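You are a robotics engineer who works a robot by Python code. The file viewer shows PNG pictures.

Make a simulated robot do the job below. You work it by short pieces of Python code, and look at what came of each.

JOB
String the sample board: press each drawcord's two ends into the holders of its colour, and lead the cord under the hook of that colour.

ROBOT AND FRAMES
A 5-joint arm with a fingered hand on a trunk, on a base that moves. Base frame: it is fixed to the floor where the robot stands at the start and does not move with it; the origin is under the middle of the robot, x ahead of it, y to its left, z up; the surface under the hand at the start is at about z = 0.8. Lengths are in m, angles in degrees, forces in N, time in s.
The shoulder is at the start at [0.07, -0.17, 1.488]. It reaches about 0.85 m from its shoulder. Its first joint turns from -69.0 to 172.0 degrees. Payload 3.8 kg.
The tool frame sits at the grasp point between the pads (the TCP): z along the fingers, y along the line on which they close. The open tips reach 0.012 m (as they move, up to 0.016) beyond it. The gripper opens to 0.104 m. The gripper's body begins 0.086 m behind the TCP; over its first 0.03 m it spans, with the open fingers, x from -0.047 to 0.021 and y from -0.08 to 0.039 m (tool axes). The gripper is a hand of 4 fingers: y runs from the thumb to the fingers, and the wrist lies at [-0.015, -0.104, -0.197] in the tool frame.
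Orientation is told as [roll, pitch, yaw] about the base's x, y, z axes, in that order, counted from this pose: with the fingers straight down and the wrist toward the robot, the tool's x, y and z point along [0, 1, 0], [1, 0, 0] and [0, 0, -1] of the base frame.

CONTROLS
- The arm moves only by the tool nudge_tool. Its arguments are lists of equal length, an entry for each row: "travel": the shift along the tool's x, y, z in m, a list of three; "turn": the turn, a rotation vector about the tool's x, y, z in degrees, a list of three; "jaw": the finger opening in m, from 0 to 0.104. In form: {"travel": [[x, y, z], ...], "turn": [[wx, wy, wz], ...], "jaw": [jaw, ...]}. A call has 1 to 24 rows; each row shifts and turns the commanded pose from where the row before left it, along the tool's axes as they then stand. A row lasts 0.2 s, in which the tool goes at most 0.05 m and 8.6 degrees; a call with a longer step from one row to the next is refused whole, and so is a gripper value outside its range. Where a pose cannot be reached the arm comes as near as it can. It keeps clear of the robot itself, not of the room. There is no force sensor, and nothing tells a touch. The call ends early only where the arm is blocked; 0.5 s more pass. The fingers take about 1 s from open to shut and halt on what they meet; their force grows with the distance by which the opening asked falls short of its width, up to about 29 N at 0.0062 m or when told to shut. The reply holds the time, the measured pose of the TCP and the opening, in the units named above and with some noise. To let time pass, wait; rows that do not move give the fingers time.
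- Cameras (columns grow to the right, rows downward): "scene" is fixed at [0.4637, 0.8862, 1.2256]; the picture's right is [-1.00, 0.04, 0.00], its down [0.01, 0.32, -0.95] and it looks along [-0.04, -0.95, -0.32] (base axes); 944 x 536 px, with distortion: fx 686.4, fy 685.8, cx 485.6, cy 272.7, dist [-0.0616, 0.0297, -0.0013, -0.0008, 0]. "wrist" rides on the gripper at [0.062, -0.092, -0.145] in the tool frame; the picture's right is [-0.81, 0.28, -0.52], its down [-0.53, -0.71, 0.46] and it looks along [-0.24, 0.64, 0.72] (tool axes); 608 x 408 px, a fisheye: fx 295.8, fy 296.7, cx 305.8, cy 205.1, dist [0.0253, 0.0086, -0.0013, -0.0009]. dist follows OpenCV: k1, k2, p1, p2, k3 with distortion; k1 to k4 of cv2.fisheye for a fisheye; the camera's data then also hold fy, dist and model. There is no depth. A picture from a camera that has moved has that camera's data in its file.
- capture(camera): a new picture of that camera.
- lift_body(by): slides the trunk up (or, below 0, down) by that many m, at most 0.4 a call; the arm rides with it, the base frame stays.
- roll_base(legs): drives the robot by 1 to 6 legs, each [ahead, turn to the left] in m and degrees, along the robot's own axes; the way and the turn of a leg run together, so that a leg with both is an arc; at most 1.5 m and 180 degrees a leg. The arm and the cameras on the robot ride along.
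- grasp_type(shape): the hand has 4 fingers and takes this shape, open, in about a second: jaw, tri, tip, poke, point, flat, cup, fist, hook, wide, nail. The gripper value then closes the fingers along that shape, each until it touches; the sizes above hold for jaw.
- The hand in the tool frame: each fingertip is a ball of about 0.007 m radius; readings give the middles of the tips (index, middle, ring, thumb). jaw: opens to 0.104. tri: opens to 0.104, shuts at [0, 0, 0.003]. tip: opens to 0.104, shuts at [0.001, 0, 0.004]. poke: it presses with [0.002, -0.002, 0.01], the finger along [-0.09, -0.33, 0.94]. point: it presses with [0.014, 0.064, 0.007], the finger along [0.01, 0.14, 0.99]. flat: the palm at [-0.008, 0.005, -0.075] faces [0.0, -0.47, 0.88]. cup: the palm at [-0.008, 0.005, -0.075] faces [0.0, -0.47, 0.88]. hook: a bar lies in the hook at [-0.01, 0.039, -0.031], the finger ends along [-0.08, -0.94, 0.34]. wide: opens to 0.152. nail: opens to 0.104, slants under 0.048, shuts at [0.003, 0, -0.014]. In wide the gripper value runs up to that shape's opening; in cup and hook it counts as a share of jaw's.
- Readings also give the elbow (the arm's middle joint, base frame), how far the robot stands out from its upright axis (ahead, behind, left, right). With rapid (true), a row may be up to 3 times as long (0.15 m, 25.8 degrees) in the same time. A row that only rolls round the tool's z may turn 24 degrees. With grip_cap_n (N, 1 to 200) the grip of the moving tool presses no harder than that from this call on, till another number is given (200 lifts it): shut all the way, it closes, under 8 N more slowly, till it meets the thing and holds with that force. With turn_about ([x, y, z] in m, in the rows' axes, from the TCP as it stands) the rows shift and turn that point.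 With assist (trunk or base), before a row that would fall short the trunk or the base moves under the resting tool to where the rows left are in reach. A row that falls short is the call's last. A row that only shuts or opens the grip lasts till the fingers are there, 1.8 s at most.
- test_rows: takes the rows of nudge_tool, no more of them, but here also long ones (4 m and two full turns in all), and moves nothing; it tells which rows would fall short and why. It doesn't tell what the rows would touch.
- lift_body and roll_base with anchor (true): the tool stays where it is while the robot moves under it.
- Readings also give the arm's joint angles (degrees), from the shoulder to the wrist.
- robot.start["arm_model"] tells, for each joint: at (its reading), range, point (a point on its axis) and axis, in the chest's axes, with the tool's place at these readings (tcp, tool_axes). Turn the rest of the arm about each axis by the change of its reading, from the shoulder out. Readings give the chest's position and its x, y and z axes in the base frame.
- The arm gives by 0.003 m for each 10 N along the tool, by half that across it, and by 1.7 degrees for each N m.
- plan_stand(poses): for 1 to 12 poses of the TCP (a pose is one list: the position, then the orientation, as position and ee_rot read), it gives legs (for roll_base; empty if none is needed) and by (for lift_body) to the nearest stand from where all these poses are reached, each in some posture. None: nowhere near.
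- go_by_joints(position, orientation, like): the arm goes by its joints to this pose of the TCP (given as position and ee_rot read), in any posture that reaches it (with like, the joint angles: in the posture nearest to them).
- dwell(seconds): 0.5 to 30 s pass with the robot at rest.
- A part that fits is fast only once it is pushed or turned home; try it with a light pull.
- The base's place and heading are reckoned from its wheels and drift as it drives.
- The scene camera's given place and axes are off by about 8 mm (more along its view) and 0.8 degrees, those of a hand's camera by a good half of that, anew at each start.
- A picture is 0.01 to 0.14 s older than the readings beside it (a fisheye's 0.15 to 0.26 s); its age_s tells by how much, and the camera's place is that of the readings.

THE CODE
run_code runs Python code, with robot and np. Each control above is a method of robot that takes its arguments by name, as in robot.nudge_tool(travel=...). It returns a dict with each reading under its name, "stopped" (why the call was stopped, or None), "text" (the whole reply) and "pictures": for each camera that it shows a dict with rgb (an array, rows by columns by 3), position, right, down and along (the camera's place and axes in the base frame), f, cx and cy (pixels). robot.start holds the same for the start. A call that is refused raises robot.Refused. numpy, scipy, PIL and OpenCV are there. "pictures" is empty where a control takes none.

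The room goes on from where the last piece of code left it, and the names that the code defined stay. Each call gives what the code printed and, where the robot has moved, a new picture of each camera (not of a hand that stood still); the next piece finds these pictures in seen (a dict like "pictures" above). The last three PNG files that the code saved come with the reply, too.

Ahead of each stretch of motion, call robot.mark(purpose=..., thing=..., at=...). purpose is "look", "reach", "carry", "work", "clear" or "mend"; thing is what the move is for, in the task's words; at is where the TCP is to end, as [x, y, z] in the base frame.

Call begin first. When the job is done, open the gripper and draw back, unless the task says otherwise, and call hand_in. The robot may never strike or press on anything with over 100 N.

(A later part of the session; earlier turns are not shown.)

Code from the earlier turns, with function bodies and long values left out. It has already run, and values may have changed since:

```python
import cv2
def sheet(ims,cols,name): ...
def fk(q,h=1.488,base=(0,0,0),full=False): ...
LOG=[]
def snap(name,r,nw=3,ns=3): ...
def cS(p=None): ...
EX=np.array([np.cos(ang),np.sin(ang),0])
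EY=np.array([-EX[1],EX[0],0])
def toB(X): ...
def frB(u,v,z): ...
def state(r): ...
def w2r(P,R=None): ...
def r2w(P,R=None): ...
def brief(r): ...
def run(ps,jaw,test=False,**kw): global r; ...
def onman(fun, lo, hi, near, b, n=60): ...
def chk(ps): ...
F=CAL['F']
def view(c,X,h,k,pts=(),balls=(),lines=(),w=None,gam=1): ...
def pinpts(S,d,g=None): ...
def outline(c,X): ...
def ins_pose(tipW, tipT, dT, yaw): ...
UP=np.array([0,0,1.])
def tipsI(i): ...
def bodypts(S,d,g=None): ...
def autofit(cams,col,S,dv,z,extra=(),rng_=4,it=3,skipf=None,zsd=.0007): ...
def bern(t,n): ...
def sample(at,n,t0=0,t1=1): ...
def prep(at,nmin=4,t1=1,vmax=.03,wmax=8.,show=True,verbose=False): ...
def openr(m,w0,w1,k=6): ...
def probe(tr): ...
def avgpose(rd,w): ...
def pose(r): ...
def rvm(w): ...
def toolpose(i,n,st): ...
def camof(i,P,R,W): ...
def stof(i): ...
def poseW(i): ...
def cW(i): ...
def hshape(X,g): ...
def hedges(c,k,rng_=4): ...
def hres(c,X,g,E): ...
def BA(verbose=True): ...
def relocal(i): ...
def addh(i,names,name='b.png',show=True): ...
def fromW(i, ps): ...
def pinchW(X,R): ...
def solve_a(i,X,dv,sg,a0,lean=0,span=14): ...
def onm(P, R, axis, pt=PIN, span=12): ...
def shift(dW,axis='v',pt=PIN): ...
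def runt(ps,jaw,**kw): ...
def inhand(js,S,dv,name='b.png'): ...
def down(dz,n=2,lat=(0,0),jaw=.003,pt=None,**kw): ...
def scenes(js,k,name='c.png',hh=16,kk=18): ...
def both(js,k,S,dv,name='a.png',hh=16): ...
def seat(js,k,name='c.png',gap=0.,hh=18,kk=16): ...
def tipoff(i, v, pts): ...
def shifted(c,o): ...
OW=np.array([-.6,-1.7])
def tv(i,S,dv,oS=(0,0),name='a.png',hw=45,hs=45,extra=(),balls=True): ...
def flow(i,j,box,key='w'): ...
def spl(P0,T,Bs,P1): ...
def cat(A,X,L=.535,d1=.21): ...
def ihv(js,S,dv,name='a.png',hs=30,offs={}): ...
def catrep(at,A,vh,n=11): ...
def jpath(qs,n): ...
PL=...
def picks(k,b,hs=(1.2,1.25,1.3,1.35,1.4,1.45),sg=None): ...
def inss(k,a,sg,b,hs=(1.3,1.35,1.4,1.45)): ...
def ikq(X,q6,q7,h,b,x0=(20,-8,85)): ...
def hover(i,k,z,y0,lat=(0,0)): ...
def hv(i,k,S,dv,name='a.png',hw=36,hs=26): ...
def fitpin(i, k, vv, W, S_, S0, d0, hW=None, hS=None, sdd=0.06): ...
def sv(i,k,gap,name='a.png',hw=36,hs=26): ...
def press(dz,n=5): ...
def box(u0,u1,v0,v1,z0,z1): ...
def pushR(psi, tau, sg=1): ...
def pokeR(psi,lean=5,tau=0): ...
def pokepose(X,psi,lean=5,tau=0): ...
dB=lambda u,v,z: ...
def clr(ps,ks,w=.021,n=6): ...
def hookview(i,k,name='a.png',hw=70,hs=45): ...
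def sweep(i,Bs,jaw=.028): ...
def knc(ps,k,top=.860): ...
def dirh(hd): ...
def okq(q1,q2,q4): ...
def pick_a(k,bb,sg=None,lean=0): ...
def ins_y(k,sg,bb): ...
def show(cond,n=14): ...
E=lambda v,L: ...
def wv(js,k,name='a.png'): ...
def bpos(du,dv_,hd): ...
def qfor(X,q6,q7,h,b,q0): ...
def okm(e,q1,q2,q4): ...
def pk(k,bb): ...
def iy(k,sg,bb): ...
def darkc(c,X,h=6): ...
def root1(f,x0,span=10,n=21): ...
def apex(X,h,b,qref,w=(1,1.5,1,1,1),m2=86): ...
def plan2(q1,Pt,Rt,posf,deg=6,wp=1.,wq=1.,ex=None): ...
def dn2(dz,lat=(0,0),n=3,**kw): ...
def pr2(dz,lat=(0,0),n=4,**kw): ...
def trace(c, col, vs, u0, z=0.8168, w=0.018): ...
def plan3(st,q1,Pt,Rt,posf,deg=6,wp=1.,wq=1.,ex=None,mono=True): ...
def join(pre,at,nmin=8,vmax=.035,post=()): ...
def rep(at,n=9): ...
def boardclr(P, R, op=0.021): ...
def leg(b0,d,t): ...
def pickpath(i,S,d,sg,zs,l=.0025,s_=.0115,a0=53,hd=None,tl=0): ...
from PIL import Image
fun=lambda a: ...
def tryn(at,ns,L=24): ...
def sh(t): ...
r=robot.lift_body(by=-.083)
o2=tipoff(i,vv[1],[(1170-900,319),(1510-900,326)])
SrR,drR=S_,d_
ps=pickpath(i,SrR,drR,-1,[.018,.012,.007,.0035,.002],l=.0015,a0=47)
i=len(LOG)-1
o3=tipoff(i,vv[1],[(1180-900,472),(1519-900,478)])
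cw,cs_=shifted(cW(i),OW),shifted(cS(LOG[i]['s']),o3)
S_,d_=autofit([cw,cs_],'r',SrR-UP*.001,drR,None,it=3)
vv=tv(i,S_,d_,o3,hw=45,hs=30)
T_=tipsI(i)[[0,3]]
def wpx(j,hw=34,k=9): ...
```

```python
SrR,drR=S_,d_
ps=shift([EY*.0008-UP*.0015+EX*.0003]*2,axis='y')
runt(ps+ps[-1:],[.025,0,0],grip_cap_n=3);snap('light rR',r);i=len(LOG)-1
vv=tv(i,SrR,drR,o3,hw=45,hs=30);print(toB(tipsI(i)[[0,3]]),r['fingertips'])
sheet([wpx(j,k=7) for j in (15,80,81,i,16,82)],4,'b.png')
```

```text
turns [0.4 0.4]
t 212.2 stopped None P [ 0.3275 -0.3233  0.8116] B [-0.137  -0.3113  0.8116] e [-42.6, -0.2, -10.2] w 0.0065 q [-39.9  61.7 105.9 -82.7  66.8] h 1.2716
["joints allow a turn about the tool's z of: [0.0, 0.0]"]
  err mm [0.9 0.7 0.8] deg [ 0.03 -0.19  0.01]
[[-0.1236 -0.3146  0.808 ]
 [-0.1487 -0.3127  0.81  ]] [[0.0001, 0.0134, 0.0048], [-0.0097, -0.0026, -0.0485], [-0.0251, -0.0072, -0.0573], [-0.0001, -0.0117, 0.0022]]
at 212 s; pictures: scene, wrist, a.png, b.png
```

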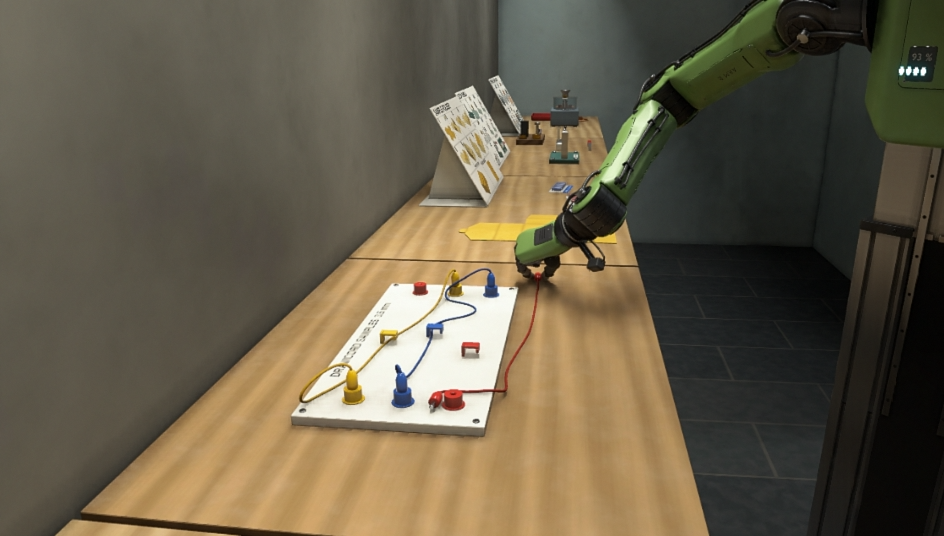

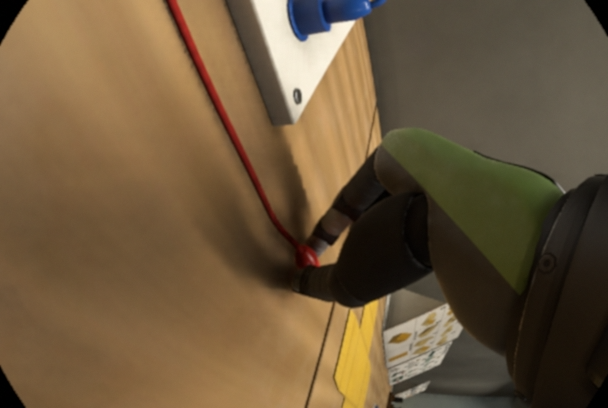

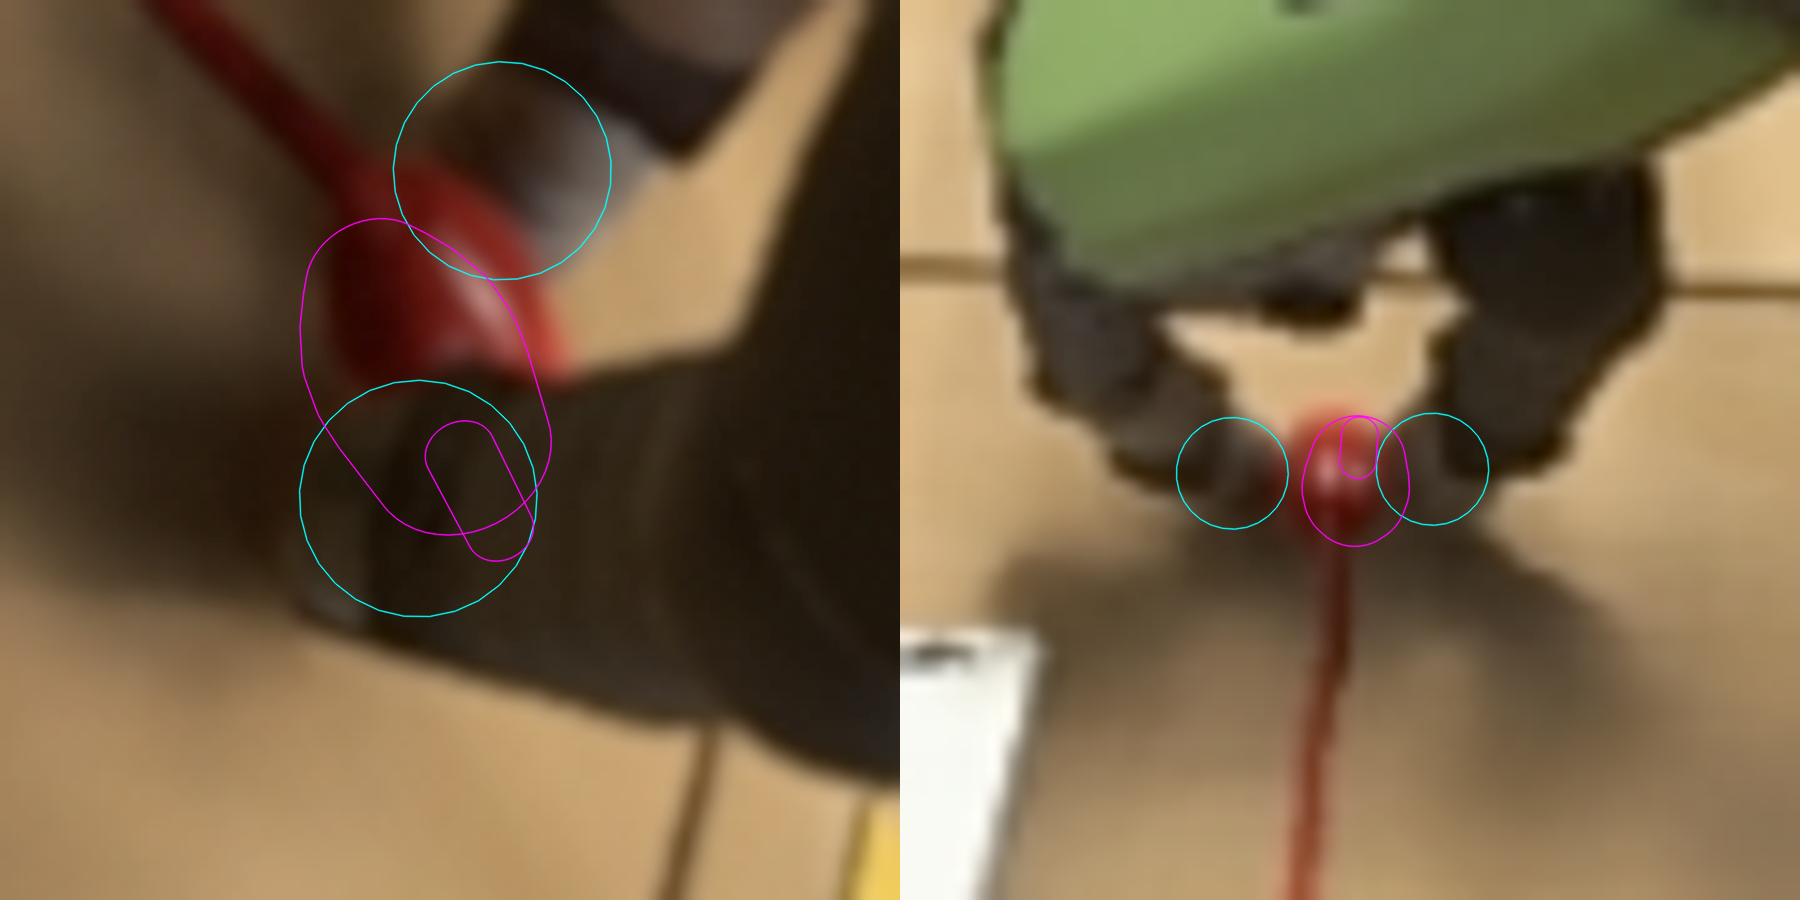

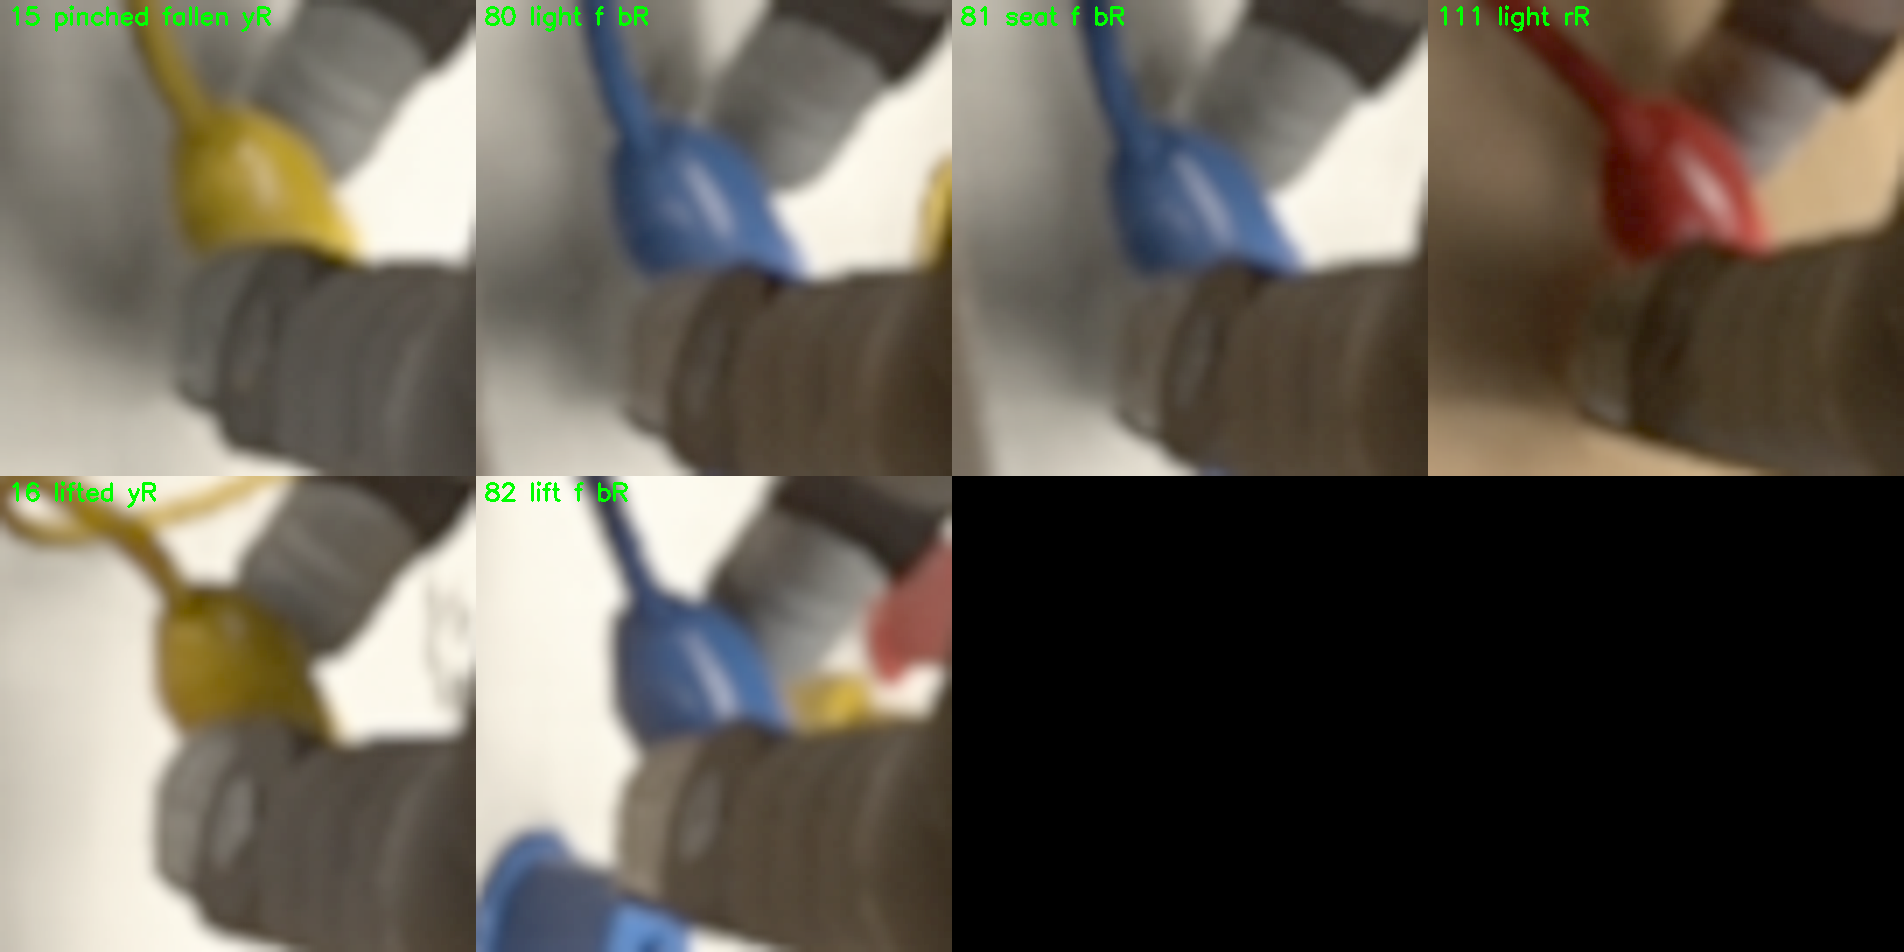

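```python
q,h,b=state(r);Pw,Rw=poseW(i)
dg=Rw.T@drR;Sg=Rw.T@(SrR-Pw);Sg[1]=0.0005;dg[1]=0;dg/=np.linalg.norm(dg);print(Sg,dg,np.degrees(np.arccos(dg[2])))
hI=1.228;dzI=h-hI
fun=lambda y:(*ins_pose(F['hrR']+UP*(.012+dzI),Sg+dg*.012,dg,y),h)
y_,Pt,Rt,q1=onman(fun,50,85,67,b);print(y_,q1,toB(r2w(Pt)))
Pc,Rc=pose(r)
posf=spl(Pc,[.12,.3,.5,.7,.87],[(-.137,-.328,.85),(-.130,-.372,.925),(-.075,-.362,.99),(.005,-.325,.995),(.052,-.25,.955)],Pt)
at=plan3((Pc,Rc),q1,Pt,Rt,posf,deg=7)
for t in np.linspace(0,1,11):
    P,R,qq=at(t);Pw_,Rw_=r2w(P,R);dd=Rw_@dg;print(round(t,2),toB(Pw_).round(3),qq.round(),'pin',np.round([dd@EX,dd@EY,dd[2]],2),'cam',toB(Pw_+Rw_@[.062,-.092,-.145]).round(3))
```

```text
[-0.0066  0.0005  0.0127] [-0.7294  0.      0.684 ] 46.83908988282175
72.79655491219314 [-31.5643  76.7217  62.4303  19.2293 142.4825] [ 0.0608 -0.1948  0.9107]
0.0 [-0.137 -0.311  0.812] [-40.  62. 106. -83.  67.] pin [-0.01 -1.   -0.01] cam [-0.227 -0.166  0.876]
0.1 [-0.138 -0.324  0.845] [-41.  65. 109. -92.  66.] pin [-0.04 -0.99  0.11] cam [-0.226 -0.17   0.889]
0.2 [-0.14  -0.351  0.884] [ -43.   68.  110. -101.   64.] pin [-0.08 -0.95  0.29] cam [-0.221 -0.188  0.898]
0.3 [-0.128 -0.37   0.924] [ -43.   72.  109. -108.   64.] pin [-0.15 -0.9   0.41] cam [-0.201 -0.203  0.911]
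0.4 [-0.103 -0.373  0.959] [ -41.   76.  106. -111.   66.] pin [-0.24 -0.87  0.43] cam [-0.166 -0.205  0.93 ]
0.5 [-0.072 -0.365  0.986] [ -37.   78.  104. -112.   71.] pin [-0.32 -0.88  0.35] cam [-0.127 -0.194  0.954]
0.6 [-0.039 -0.348  1.001] [ -34.   80.  103. -110.   80.] pin [-0.35 -0.92  0.17] cam [-0.093 -0.175  0.981]
0.7 [-0.003 -0.322  0.999] [ -31.   81.  102. -102.   92.] pin [-0.28 -0.96 -0.07] cam [-0.069 -0.152  1.004]
0.8 [ 0.041 -0.284  0.973] [-31.  81.  98. -85. 107.] pin [-0.1  -0.92 -0.37] cam [-0.055 -0.134  1.016]
0.9 [ 0.082 -0.23   0.923] [-33.  80.  88. -49. 124.] pin [ 0.1  -0.66 -0.74] cam [-0.043 -0.144  1.024]
1.0 [ 0.061 -0.195  0.911] [-32.  77.  62.  19. 142.] pin [-0. -0. -1.] cam [-0.039 -0.245  1.055]
at 212 s; pictures: none, as the robot has not moved
```

```python
robot.mark(purpose='carry',thing="red drawcord's right end",at=[float(x) for x in w2r(F['hrR']+UP*.035)])
r=robot.lift_body(by=.18);brief(r);snap('up rR',r);i=len(LOG)-1
def bv(i,name='a.png',X=None,hh=100,w=150,k=6):
    view(cS(LOG[i]['s']),frB(-.03,0,.86) if X is None else X,hh,k,gam=.85,w=w).save(name)
bv(i,hh=120)
sheet([wpx(j,k=7) for j in (i-1,i)],2,'b.png')
```

```text
t 214.7 stopped None P [ 0.3271 -0.3245  0.9903] B [-0.1372 -0.3125  0.9903] e [-42.5, 0.0, -10.1] w 0.0077 q [-39.8  61.5 105.6 -82.4  66.6] h 1.4522
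at 216 s; pictures: scene, wrist, a.png, b.png
```

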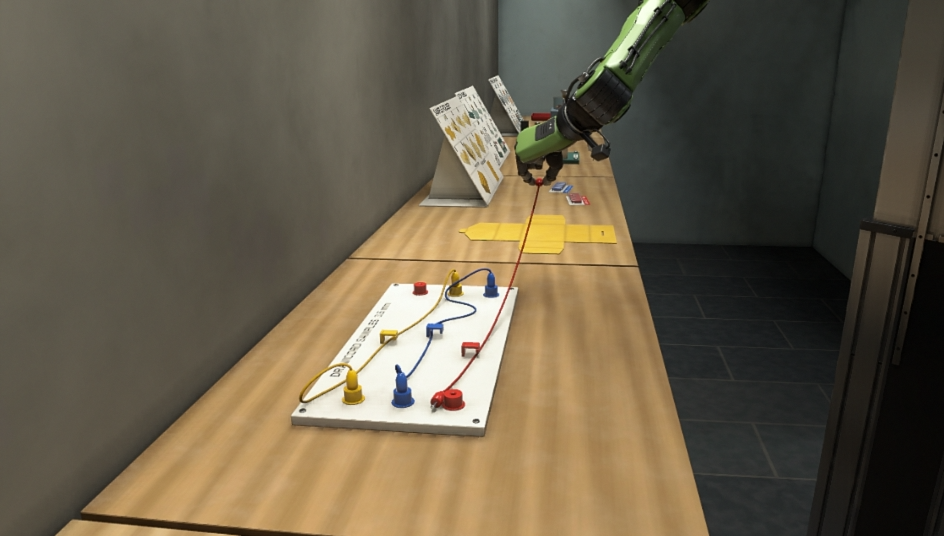

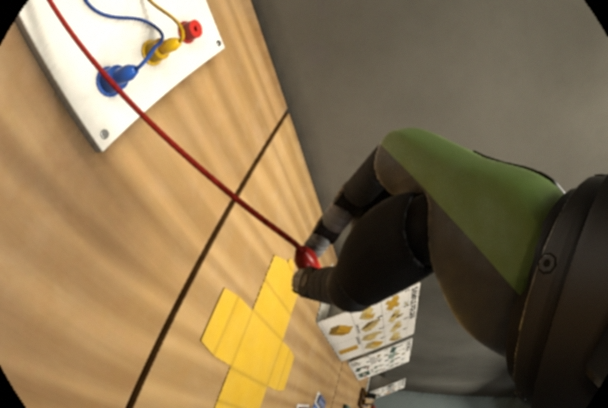

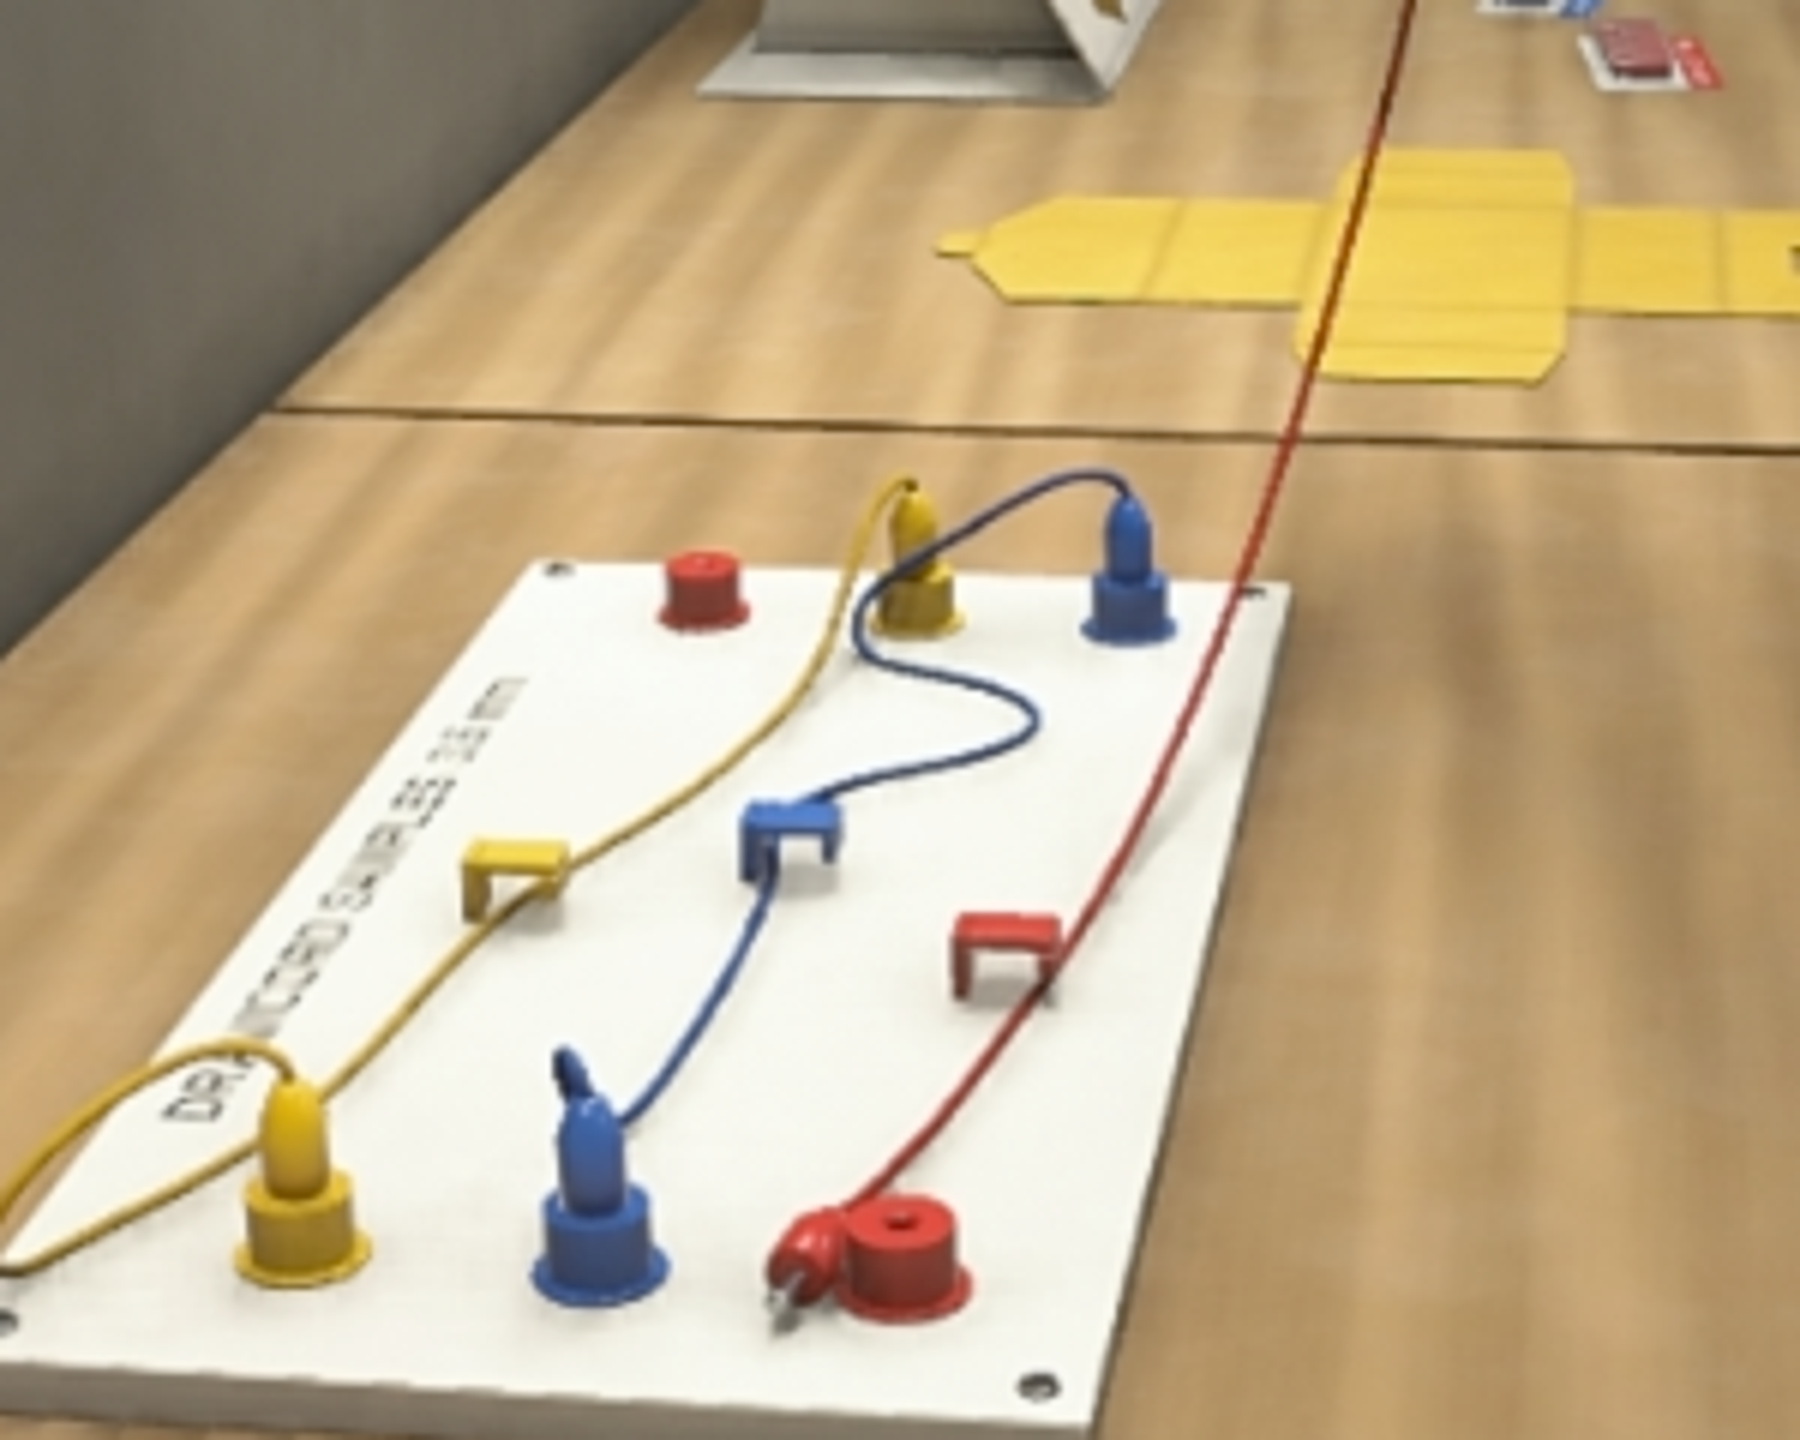

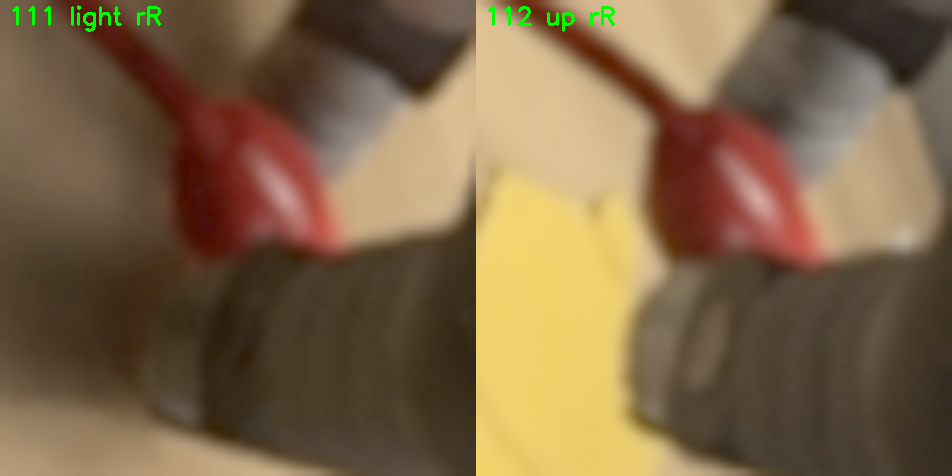

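```python
Pw,Rw=poseW(i);A_=frB(-.0455,.1755,.8215);X_=Pw+Rw@(Sg-dg*.023);print(toB(X_))
def catpts(A,X,a,n=60):
    d=np.linalg.norm((X-A)[:2]);hh=X[2]-A[2];x0=d/2-a*np.arcsinh(hh/(2*a*np.sinh(d/2/a)));s=np.linspace(0,d,n)
    Q=A+np.outer(s/d,X-A);Q[:,2]=A[2]+a*(np.cosh((s-x0)/a)-np.cosh(x0/a));return Q
L_=[catpts(A_,X_,a) for a in (.4,.6,.9)]
for Q in L_:print(round(np.linalg.norm(np.diff(Q,axis=0),axis=1).sum(),4),toB(Q)[[8,12,16,20,30]].round(4).tolist())
sheet([view(cS(LOG[i]['s']),frB(-.075,0,.87),115,4,gam=.85,w=70,lines=L_),view(cW(i),toB(Pw)*0+frB(-.115,-.2,.91),115,4,gam=.85,w=150,lines=L_)],2,'c.png') if 0 else None
a1=view(cS(LOG[i]['s']),frB(-.075,0,.87),125,4,gam=.85,w=70,lines=L_);a2=view(cW(i),frB(-.115,-.22,.92),125,4,gam=.85,w=150,lines=L_)
o=Image.new('RGB',(a1.width+a2.width,a1.height));o.paste(a1,(0,0));o.paste(a2,(a1.width,0));o.save('c.png')
sheet([view(cS(LOG[i]['s']),frB(-.07,.0475,.82),30,14,gam=.85)],1,'b.png')
```

```text
[-0.1366 -0.3029  0.9857]
0.5431 [[-0.0579, 0.1106, 0.8072], [-0.064, 0.0782, 0.8042], [-0.0702, 0.0458, 0.804], [-0.0764, 0.0133, 0.8065], [-0.0918, -0.0678, 0.8247]]
0.5267 [[-0.0579, 0.1106, 0.8196], [-0.064, 0.0782, 0.8214], [-0.0702, 0.0458, 0.825], [-0.0764, 0.0133, 0.8305], [-0.0918, -0.0678, 0.8522]]
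0.5196 [[-0.0579, 0.1106, 0.8277], [-0.064, 0.0782, 0.8326], [-0.0702, 0.0458, 0.8387], [-0.0764, 0.0133, 0.8461], [-0.0918, -0.0678, 0.87]]
at 216 s; pictures: c.png, b.png
```

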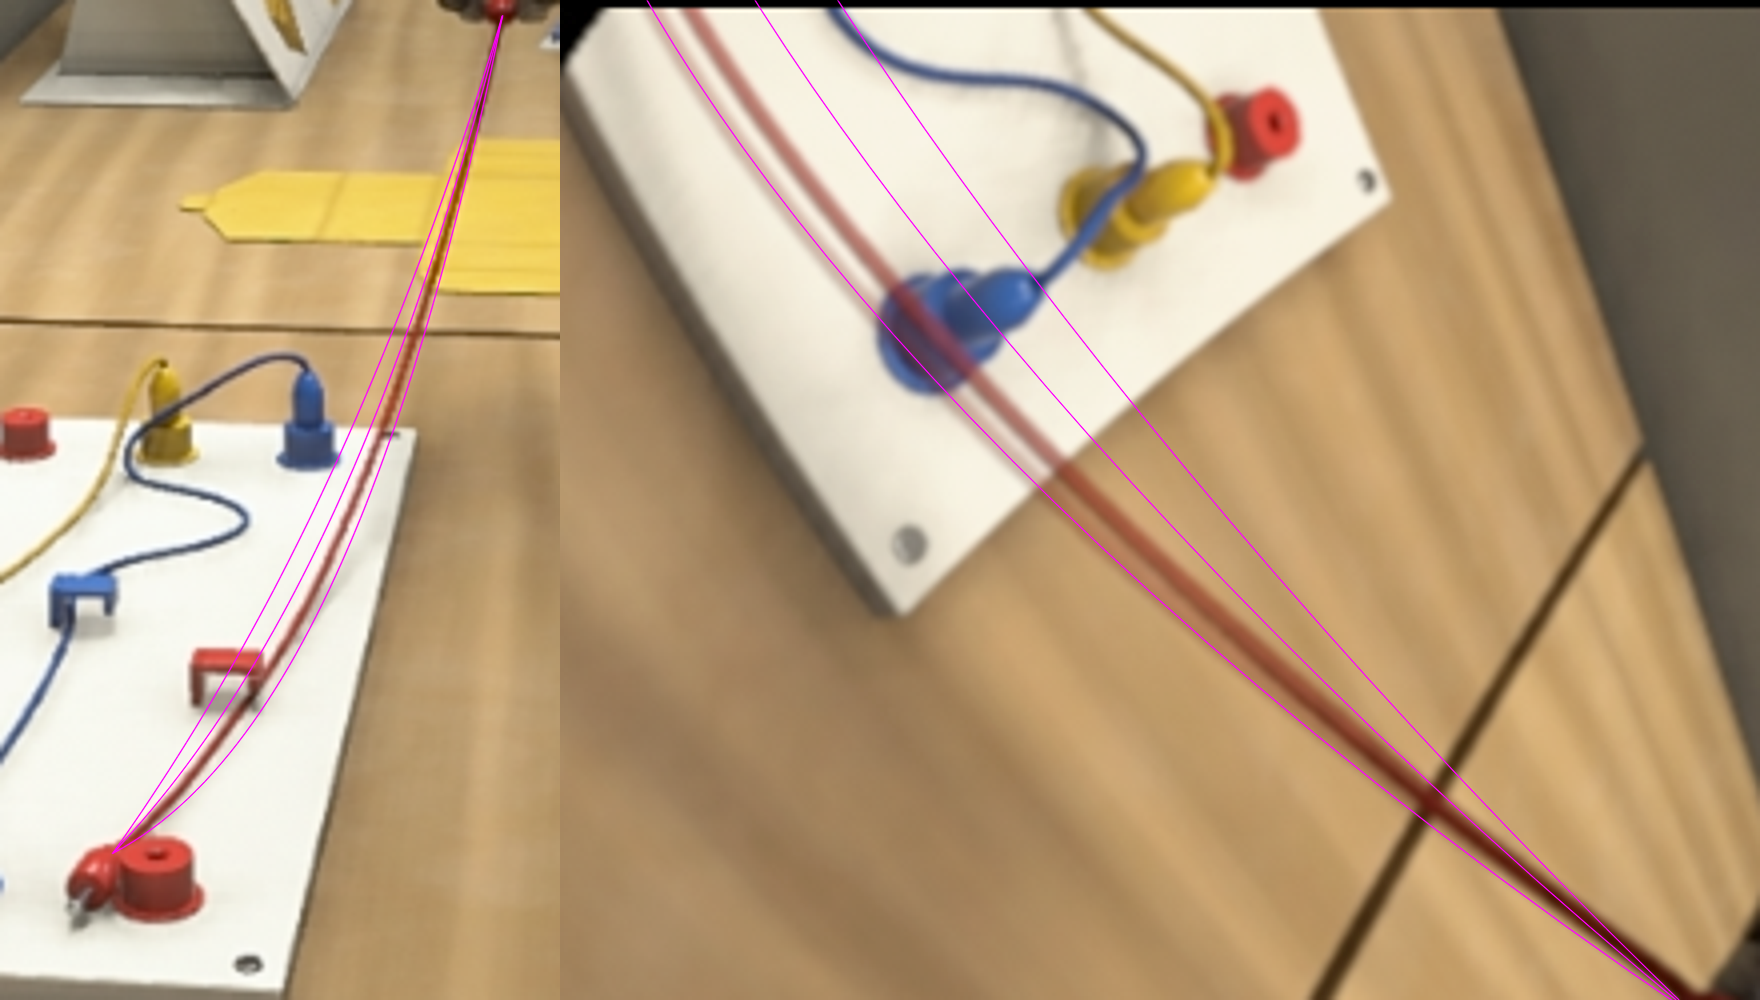

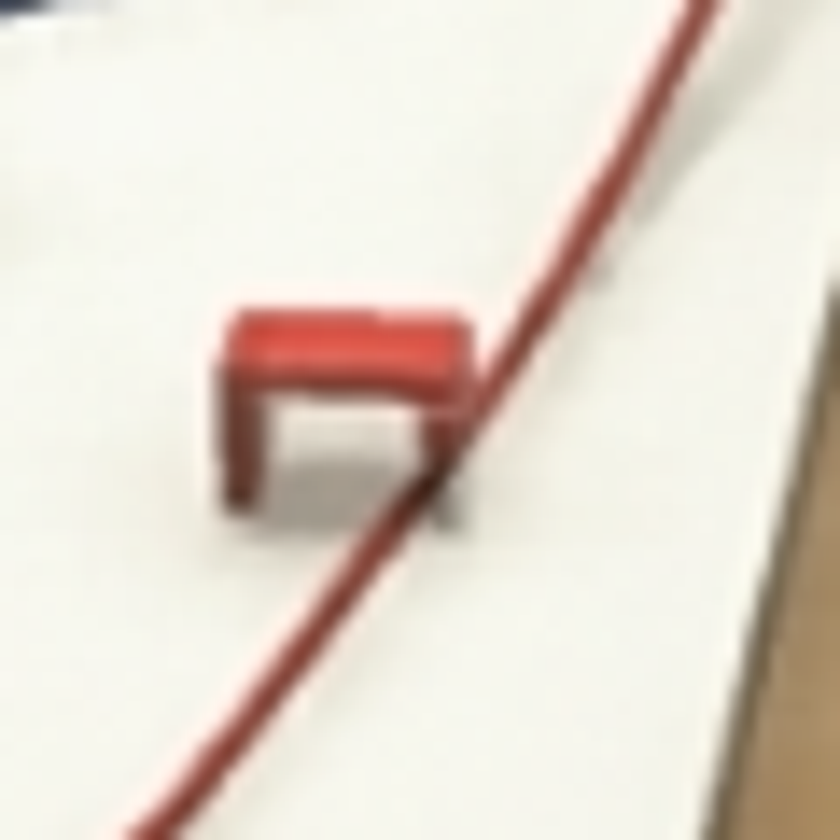

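```python
q,h,b=state(r);Pc,Rc=pose(r)
Xt=w2r(frB(-.045,-.348,1.056))
for q6,q7 in ((-75,80),(-80,85),(-70,85),(-85,80),(-65,90)):
    q1=qfor(Xt,q6,q7,h,b,q);Pw_,Rw_=r2w(*fk(q1,h,b));dd=Rw_@dg;print(q1.round(),'pin',np.round([dd@EX,dd@EY,dd[2]],2))
q1=qfor(Xt,-75,80,h,b,q);Pt,Rt=fk(q1,h,b)
at=plan3((Pc,Rc),q1,Pt,Rt,spl(Pc,[.33,.66],[(-.102,-.320,.992),(-.074,-.335,1.02)],Pt),deg=5,wp=2)
for t in np.linspace(0,1,7):
    P,R,qq=at(t);Pw_,Rw_=r2w(P,R);dd=Rw_@dg;tl=toB(Pw_+Rw_@(Sg-dg*.023));print(round(t,2),toB(Pw_).round(3),qq.round(),'pin',np.round([dd@EX,dd@EY,dd[2]],2),'chord',np.linalg.norm(tl-[-.057,.0475,.822]).round(3))
ps=prep(at,nmin=12,vmax=.016)
```

```text
[-49.  80.  99. -75.  80.] pin [ 0.09 -0.99  0.1 ]
[-42.  74.  98. -80.  85.] pin [-0.08 -1.   -0.02]
[-67.  94. 100. -70.  85.] pin [ 0.34 -0.91  0.25]
[-34.  69.  95. -85.  80.] pin [-0.2  -0.98 -0.04]
[-67.  94.  97. -65.  90.] pin [ 0.32 -0.94  0.16]
0.0 [-0.137 -0.313  0.99 ] [-40.  61. 105. -82.  66.] pin [-0.01 -1.   -0.01] chord 0.395
0.17 [-0.119 -0.315  0.988] [-39.  62. 102. -79.  69.] pin [-0.03 -1.   -0.05] chord 0.393
0.33 [-0.102 -0.32   0.993] [-39.  64. 100. -76.  72.] pin [-0.02 -1.   -0.07] chord 0.397
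0.5 [-0.087 -0.327  1.004] [-40.  67. 100. -75.  74.] pin [-0.01 -1.   -0.05] chord 0.407
0.67 [-0.073 -0.335  1.02 ] [-43.  71.  99. -75.  76.] pin [ 0.02 -1.   -0.01] chord 0.421
0.83 [-0.06  -0.342  1.039] [-46.  75.  99. -75.  78.] pin [ 0.06 -1.    0.04] chord 0.435
1.0 [-0.045 -0.348  1.056] [-49.  80.  99. -75.  80.] pin [ 0.09 -0.99  0.1 ] chord 0.449
rows 12 (np.float64(0.0143), np.float64(2.26)) q range [-49.  61.  99. -82.  67.] [-39.  80. 105. -75.  80.]
max u [-0.026 -0.001 -0.01  -0.079 -0.009 -0.026 -0.065 -0.16  -0.186 -0.017] 
min z [1.049 1.01  0.987 0.985 1.012 1.069 1.087 1.055 1.144 1.029]
at 216 s; pictures: scene, wrist
```

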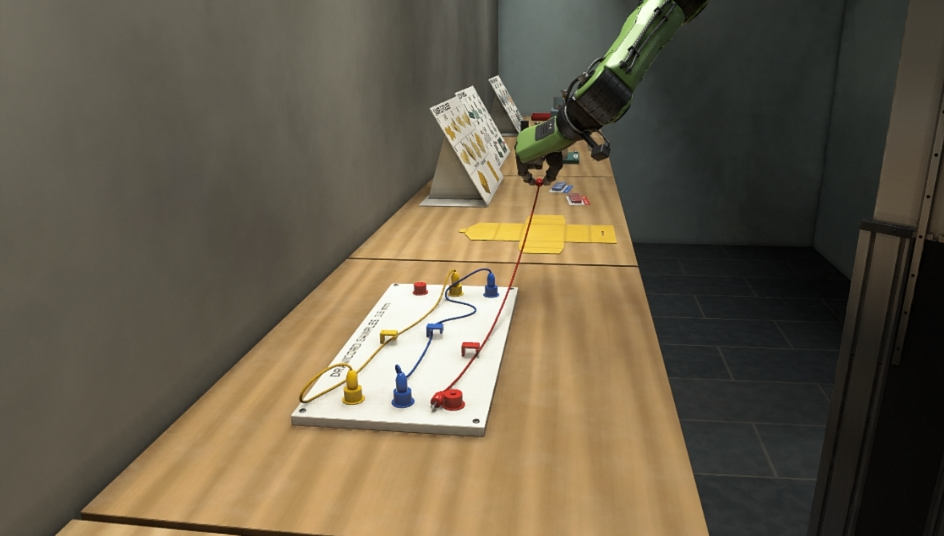

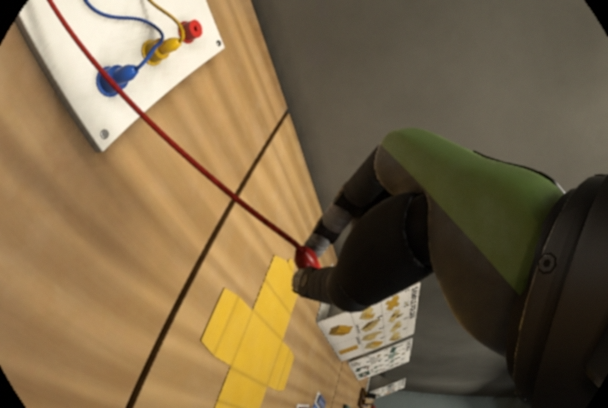

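```python
Xt=w2r(frB(-.048,-.353,1.057));q1=qfor(Xt,-80,84,h,b,q);Pt,Rt=fk(q1,h,b)
at=plan3((Pc,Rc),q1,Pt,Rt,spl(Pc,[.33,.66],[(-.102,-.320,.992),(-.075,-.337,1.02)],Pt),deg=5,wp=2)
ps=prep(at,nmin=12,vmax=.016)
robot.mark(purpose='mend',thing="red drawcord: draw its fallen left end clear of the holders",at=[float(x) for x in Pt])
run(ps+ps[-1:],0.,grip_cap_n=4);snap('pulled rR',r);i=len(LOG)-1
bv(i,hh=120)
sheet([wpx(j,k=7) for j in (i-1,i)],2,'b.png')
```

```text
rows 12 (np.float64(0.0143), np.float64(2.6)) q range [-44.  61.  98. -82.  67.] [-37.  75. 105. -78.  84.]
max u [-0.025 -0.003 -0.014 -0.081 -0.014 -0.033 -0.073 -0.145 -0.182 -0.026] 
min z [1.049 1.01  0.988 0.984 1.012 1.069 1.088 1.055 1.144 1.029]
t 218.5 stopped None P [ 0.408  -0.3784  1.0564] B [-0.0486 -0.3524  1.0564] e [-44.3, -15.5, -12.8] w 0.0077 q [-43.5  75.1  98.1 -80.3  83.5] h 1.4521
["joints allow a turn about the tool's z of: [0.0, 0.0]"]
  err mm [-0.4  0.7 -0.6] deg [-0.02  0.13 -0.16]
at 219 s; pictures: scene, wrist, a.png, b.png
```

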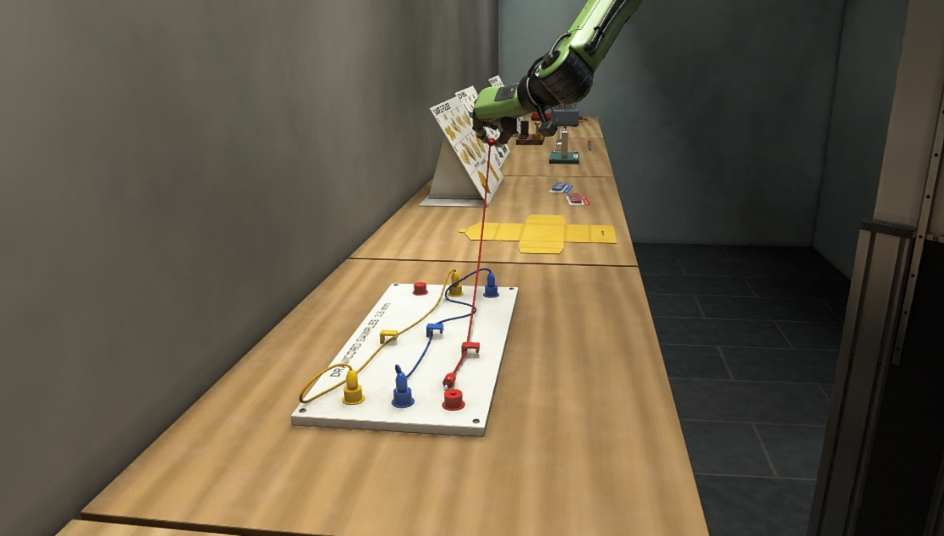

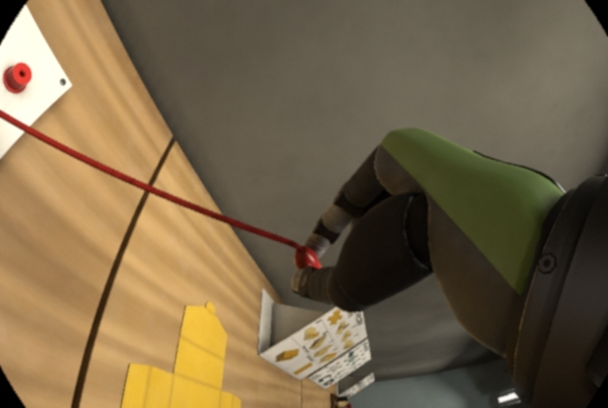

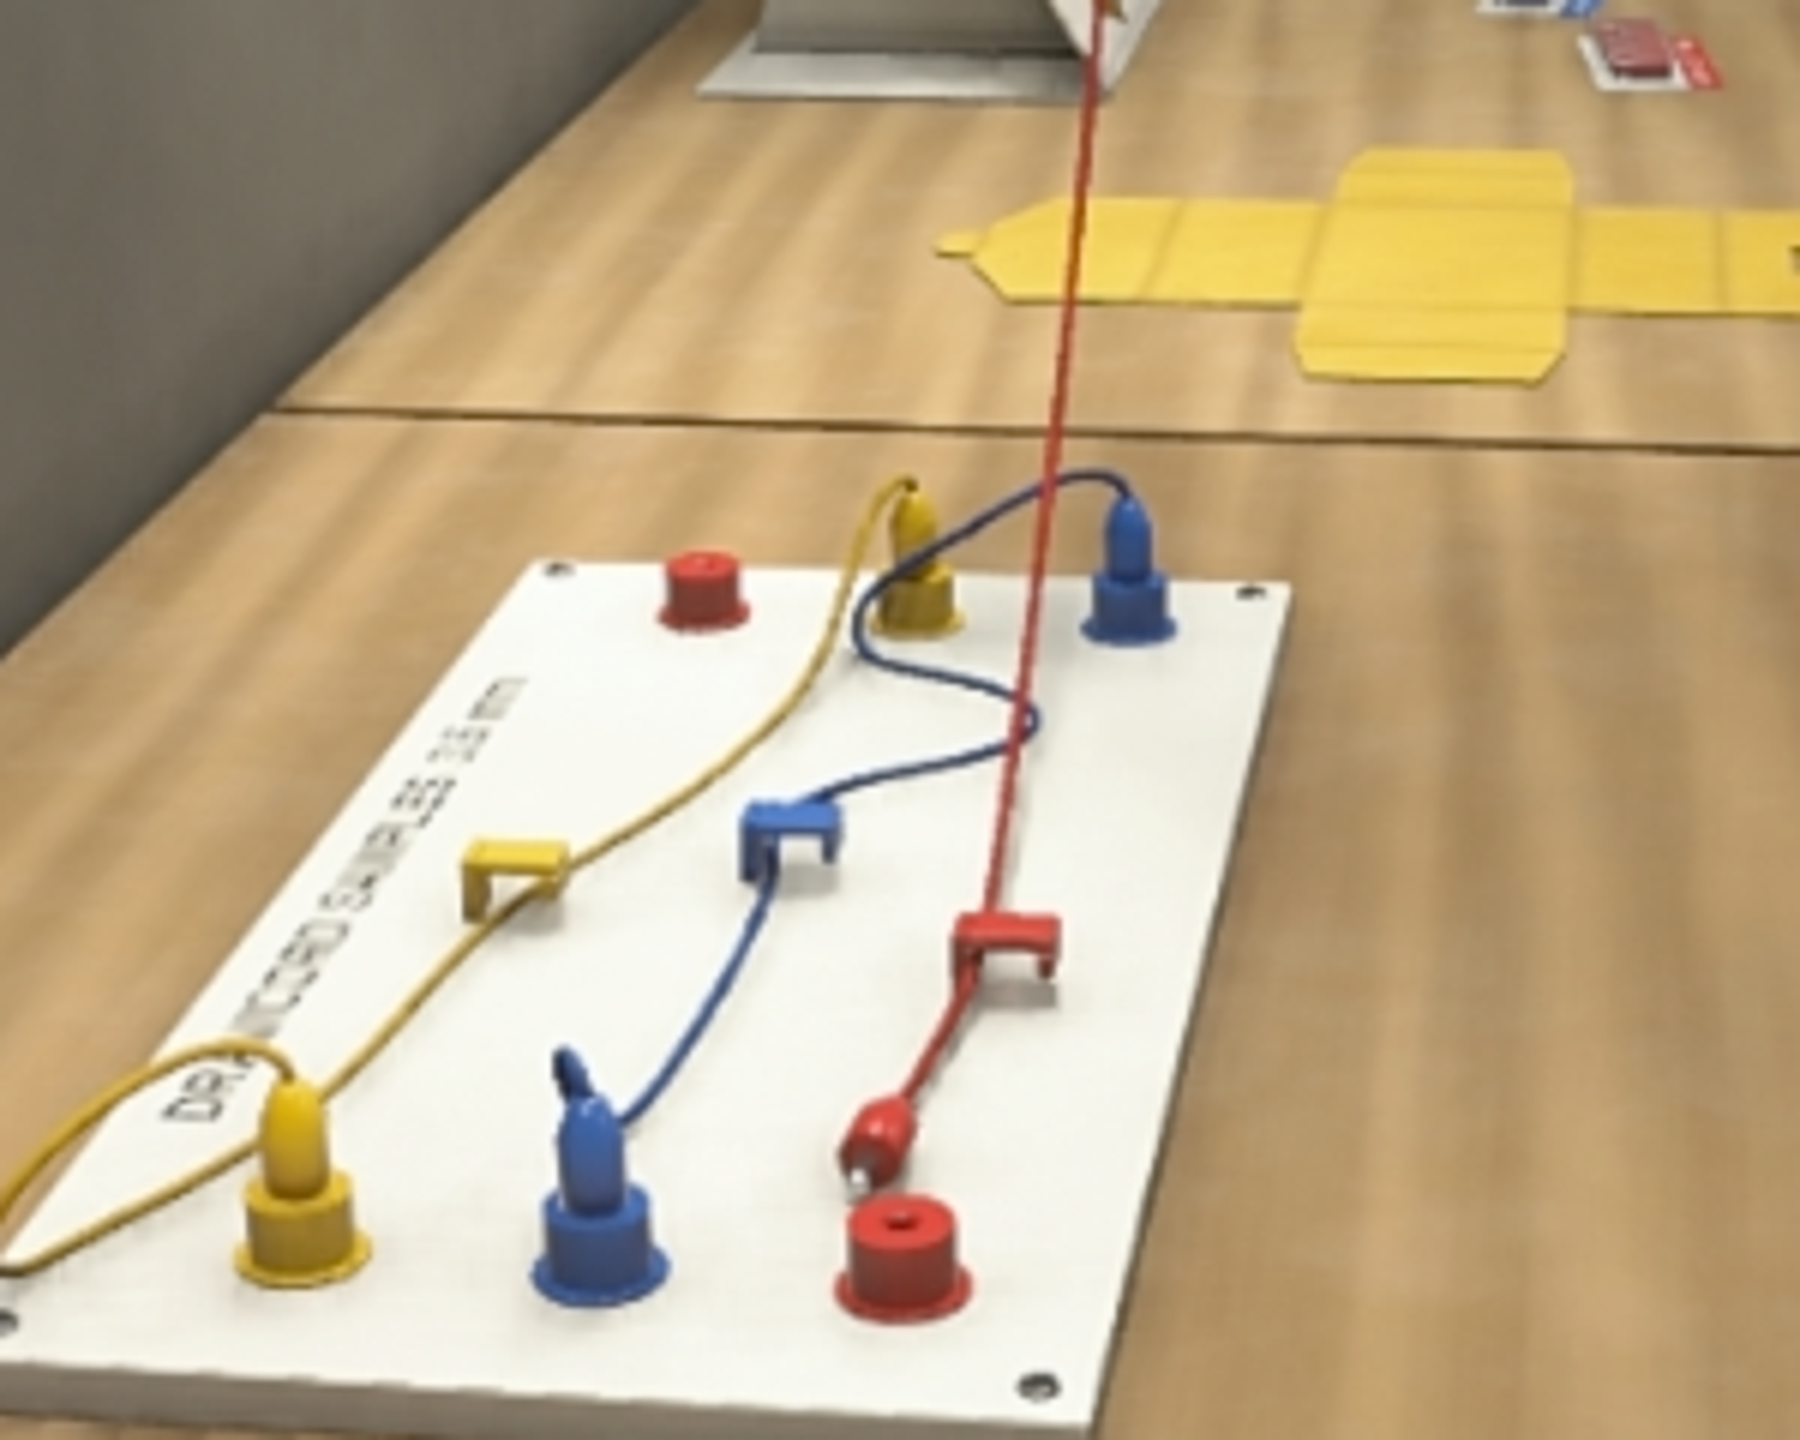

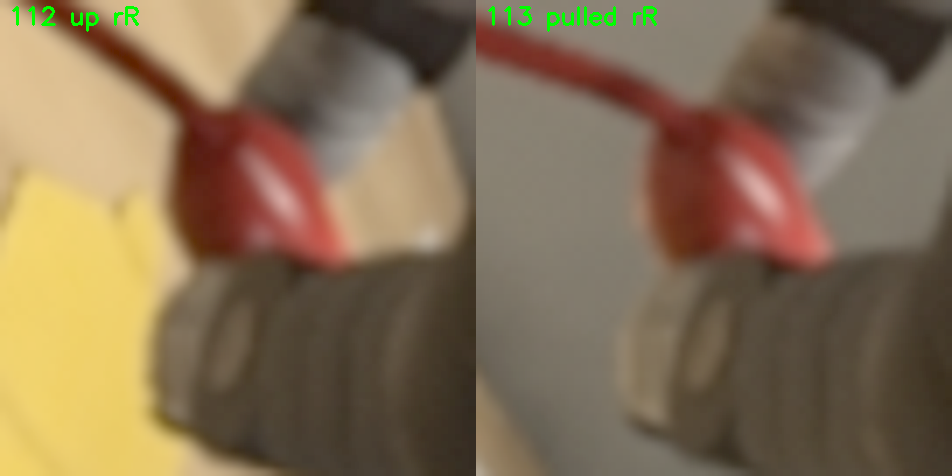

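```python
cs_=cS(LOG[i]['s'])
S_=frB(-.049,.142,.8215);d_=dirh(76)
v_=view(cs_,S_,22,20,gam=.85)
S_,d_=autofit([cs_],'r',S_,d_,.8215,rng_=5)
sheet([view(cs_,S_,22,20,gam=.85,lines=[outline(cs_,bodypts(S_,d_)),outline(cs_,pinpts(S_,d_))]),v_],2,'a.png')
SrL,drL=S_,d_
for hd in (68,72,76):
    PL['t']=(S_-d_*.0115,dirh(hd),1);print(hd,picks('t',b,hs=(1.25,1.3,1.33,1.356,1.39,1.42)))
for a in (56,60,64,68):print(a,inss('rL',a,1,b,hs=(1.3,1.33,1.356,1.39)))
```

```text
S [-0.0473  0.1483  0.8216] mid z 0.8214 heading 75.6 pitch 1.0 cost 29.6
S [-0.0482  0.1487  0.822 ] mid z 0.8214 heading 79.2 pitch 3.0 cost 9.2
S [-0.0484  0.1482  0.8223] mid z 0.8214 heading 80.4 pitch 4.8 cost 11.1
68 h1.30 a58[9 21 84 -50] h1.33 a53[8 20 78 -38] h1.36 a50[8 19 71 -29] h1.39 a46[10 18 59 -16] h1.42 a44[14 16 45 -5]
72 h1.25 a70[15 21 91 -70] h1.30 a66[12 20 84 -57] h1.33 a64[11 19 78 -49] h1.36 a62[11 18 72 -42] h1.39 a59[13 17 62 -31] h1.42 a57[15 16 51 -21]
76 h1.25 a75[17 20 90 -73] h1.30 a72[14 19 82 -61] h1.33 a70[14 19 77 -53] h1.36 a68[14 18 71 -46] h1.39 a66[15 17 62 -36] h1.42 a65[17 16 52 -28]
56 h1.30 y-13[  9  11  87 -33] h1.33 y-12[  9  10  80 -26] h1.36 y-12[ 10   9  74 -21] h1.39 y-12[ 12   9  65 -13]
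60 h1.30 y-11[  8  11  86 -28] h1.33 y-10[  8  10  79 -21] h1.36 y-10[  9   9  73 -16] h1.39 y-10[11  9 63 -8]
64 h1.30 y-9[  7  11  85 -22] h1.33 y-8[  7  10  78 -16] h1.36 y-8[  8   9  71 -10] h1.39 y-8[11  8 61 -2]
68 h1.30 y-7[  6  10  83 -17] h1.33 y-7[  7  10  76 -11] h1.36 y-7[ 8  9 69 -5] h1.39 y-7[11  8 58  3]
at 219 s; pictures: a.png
```

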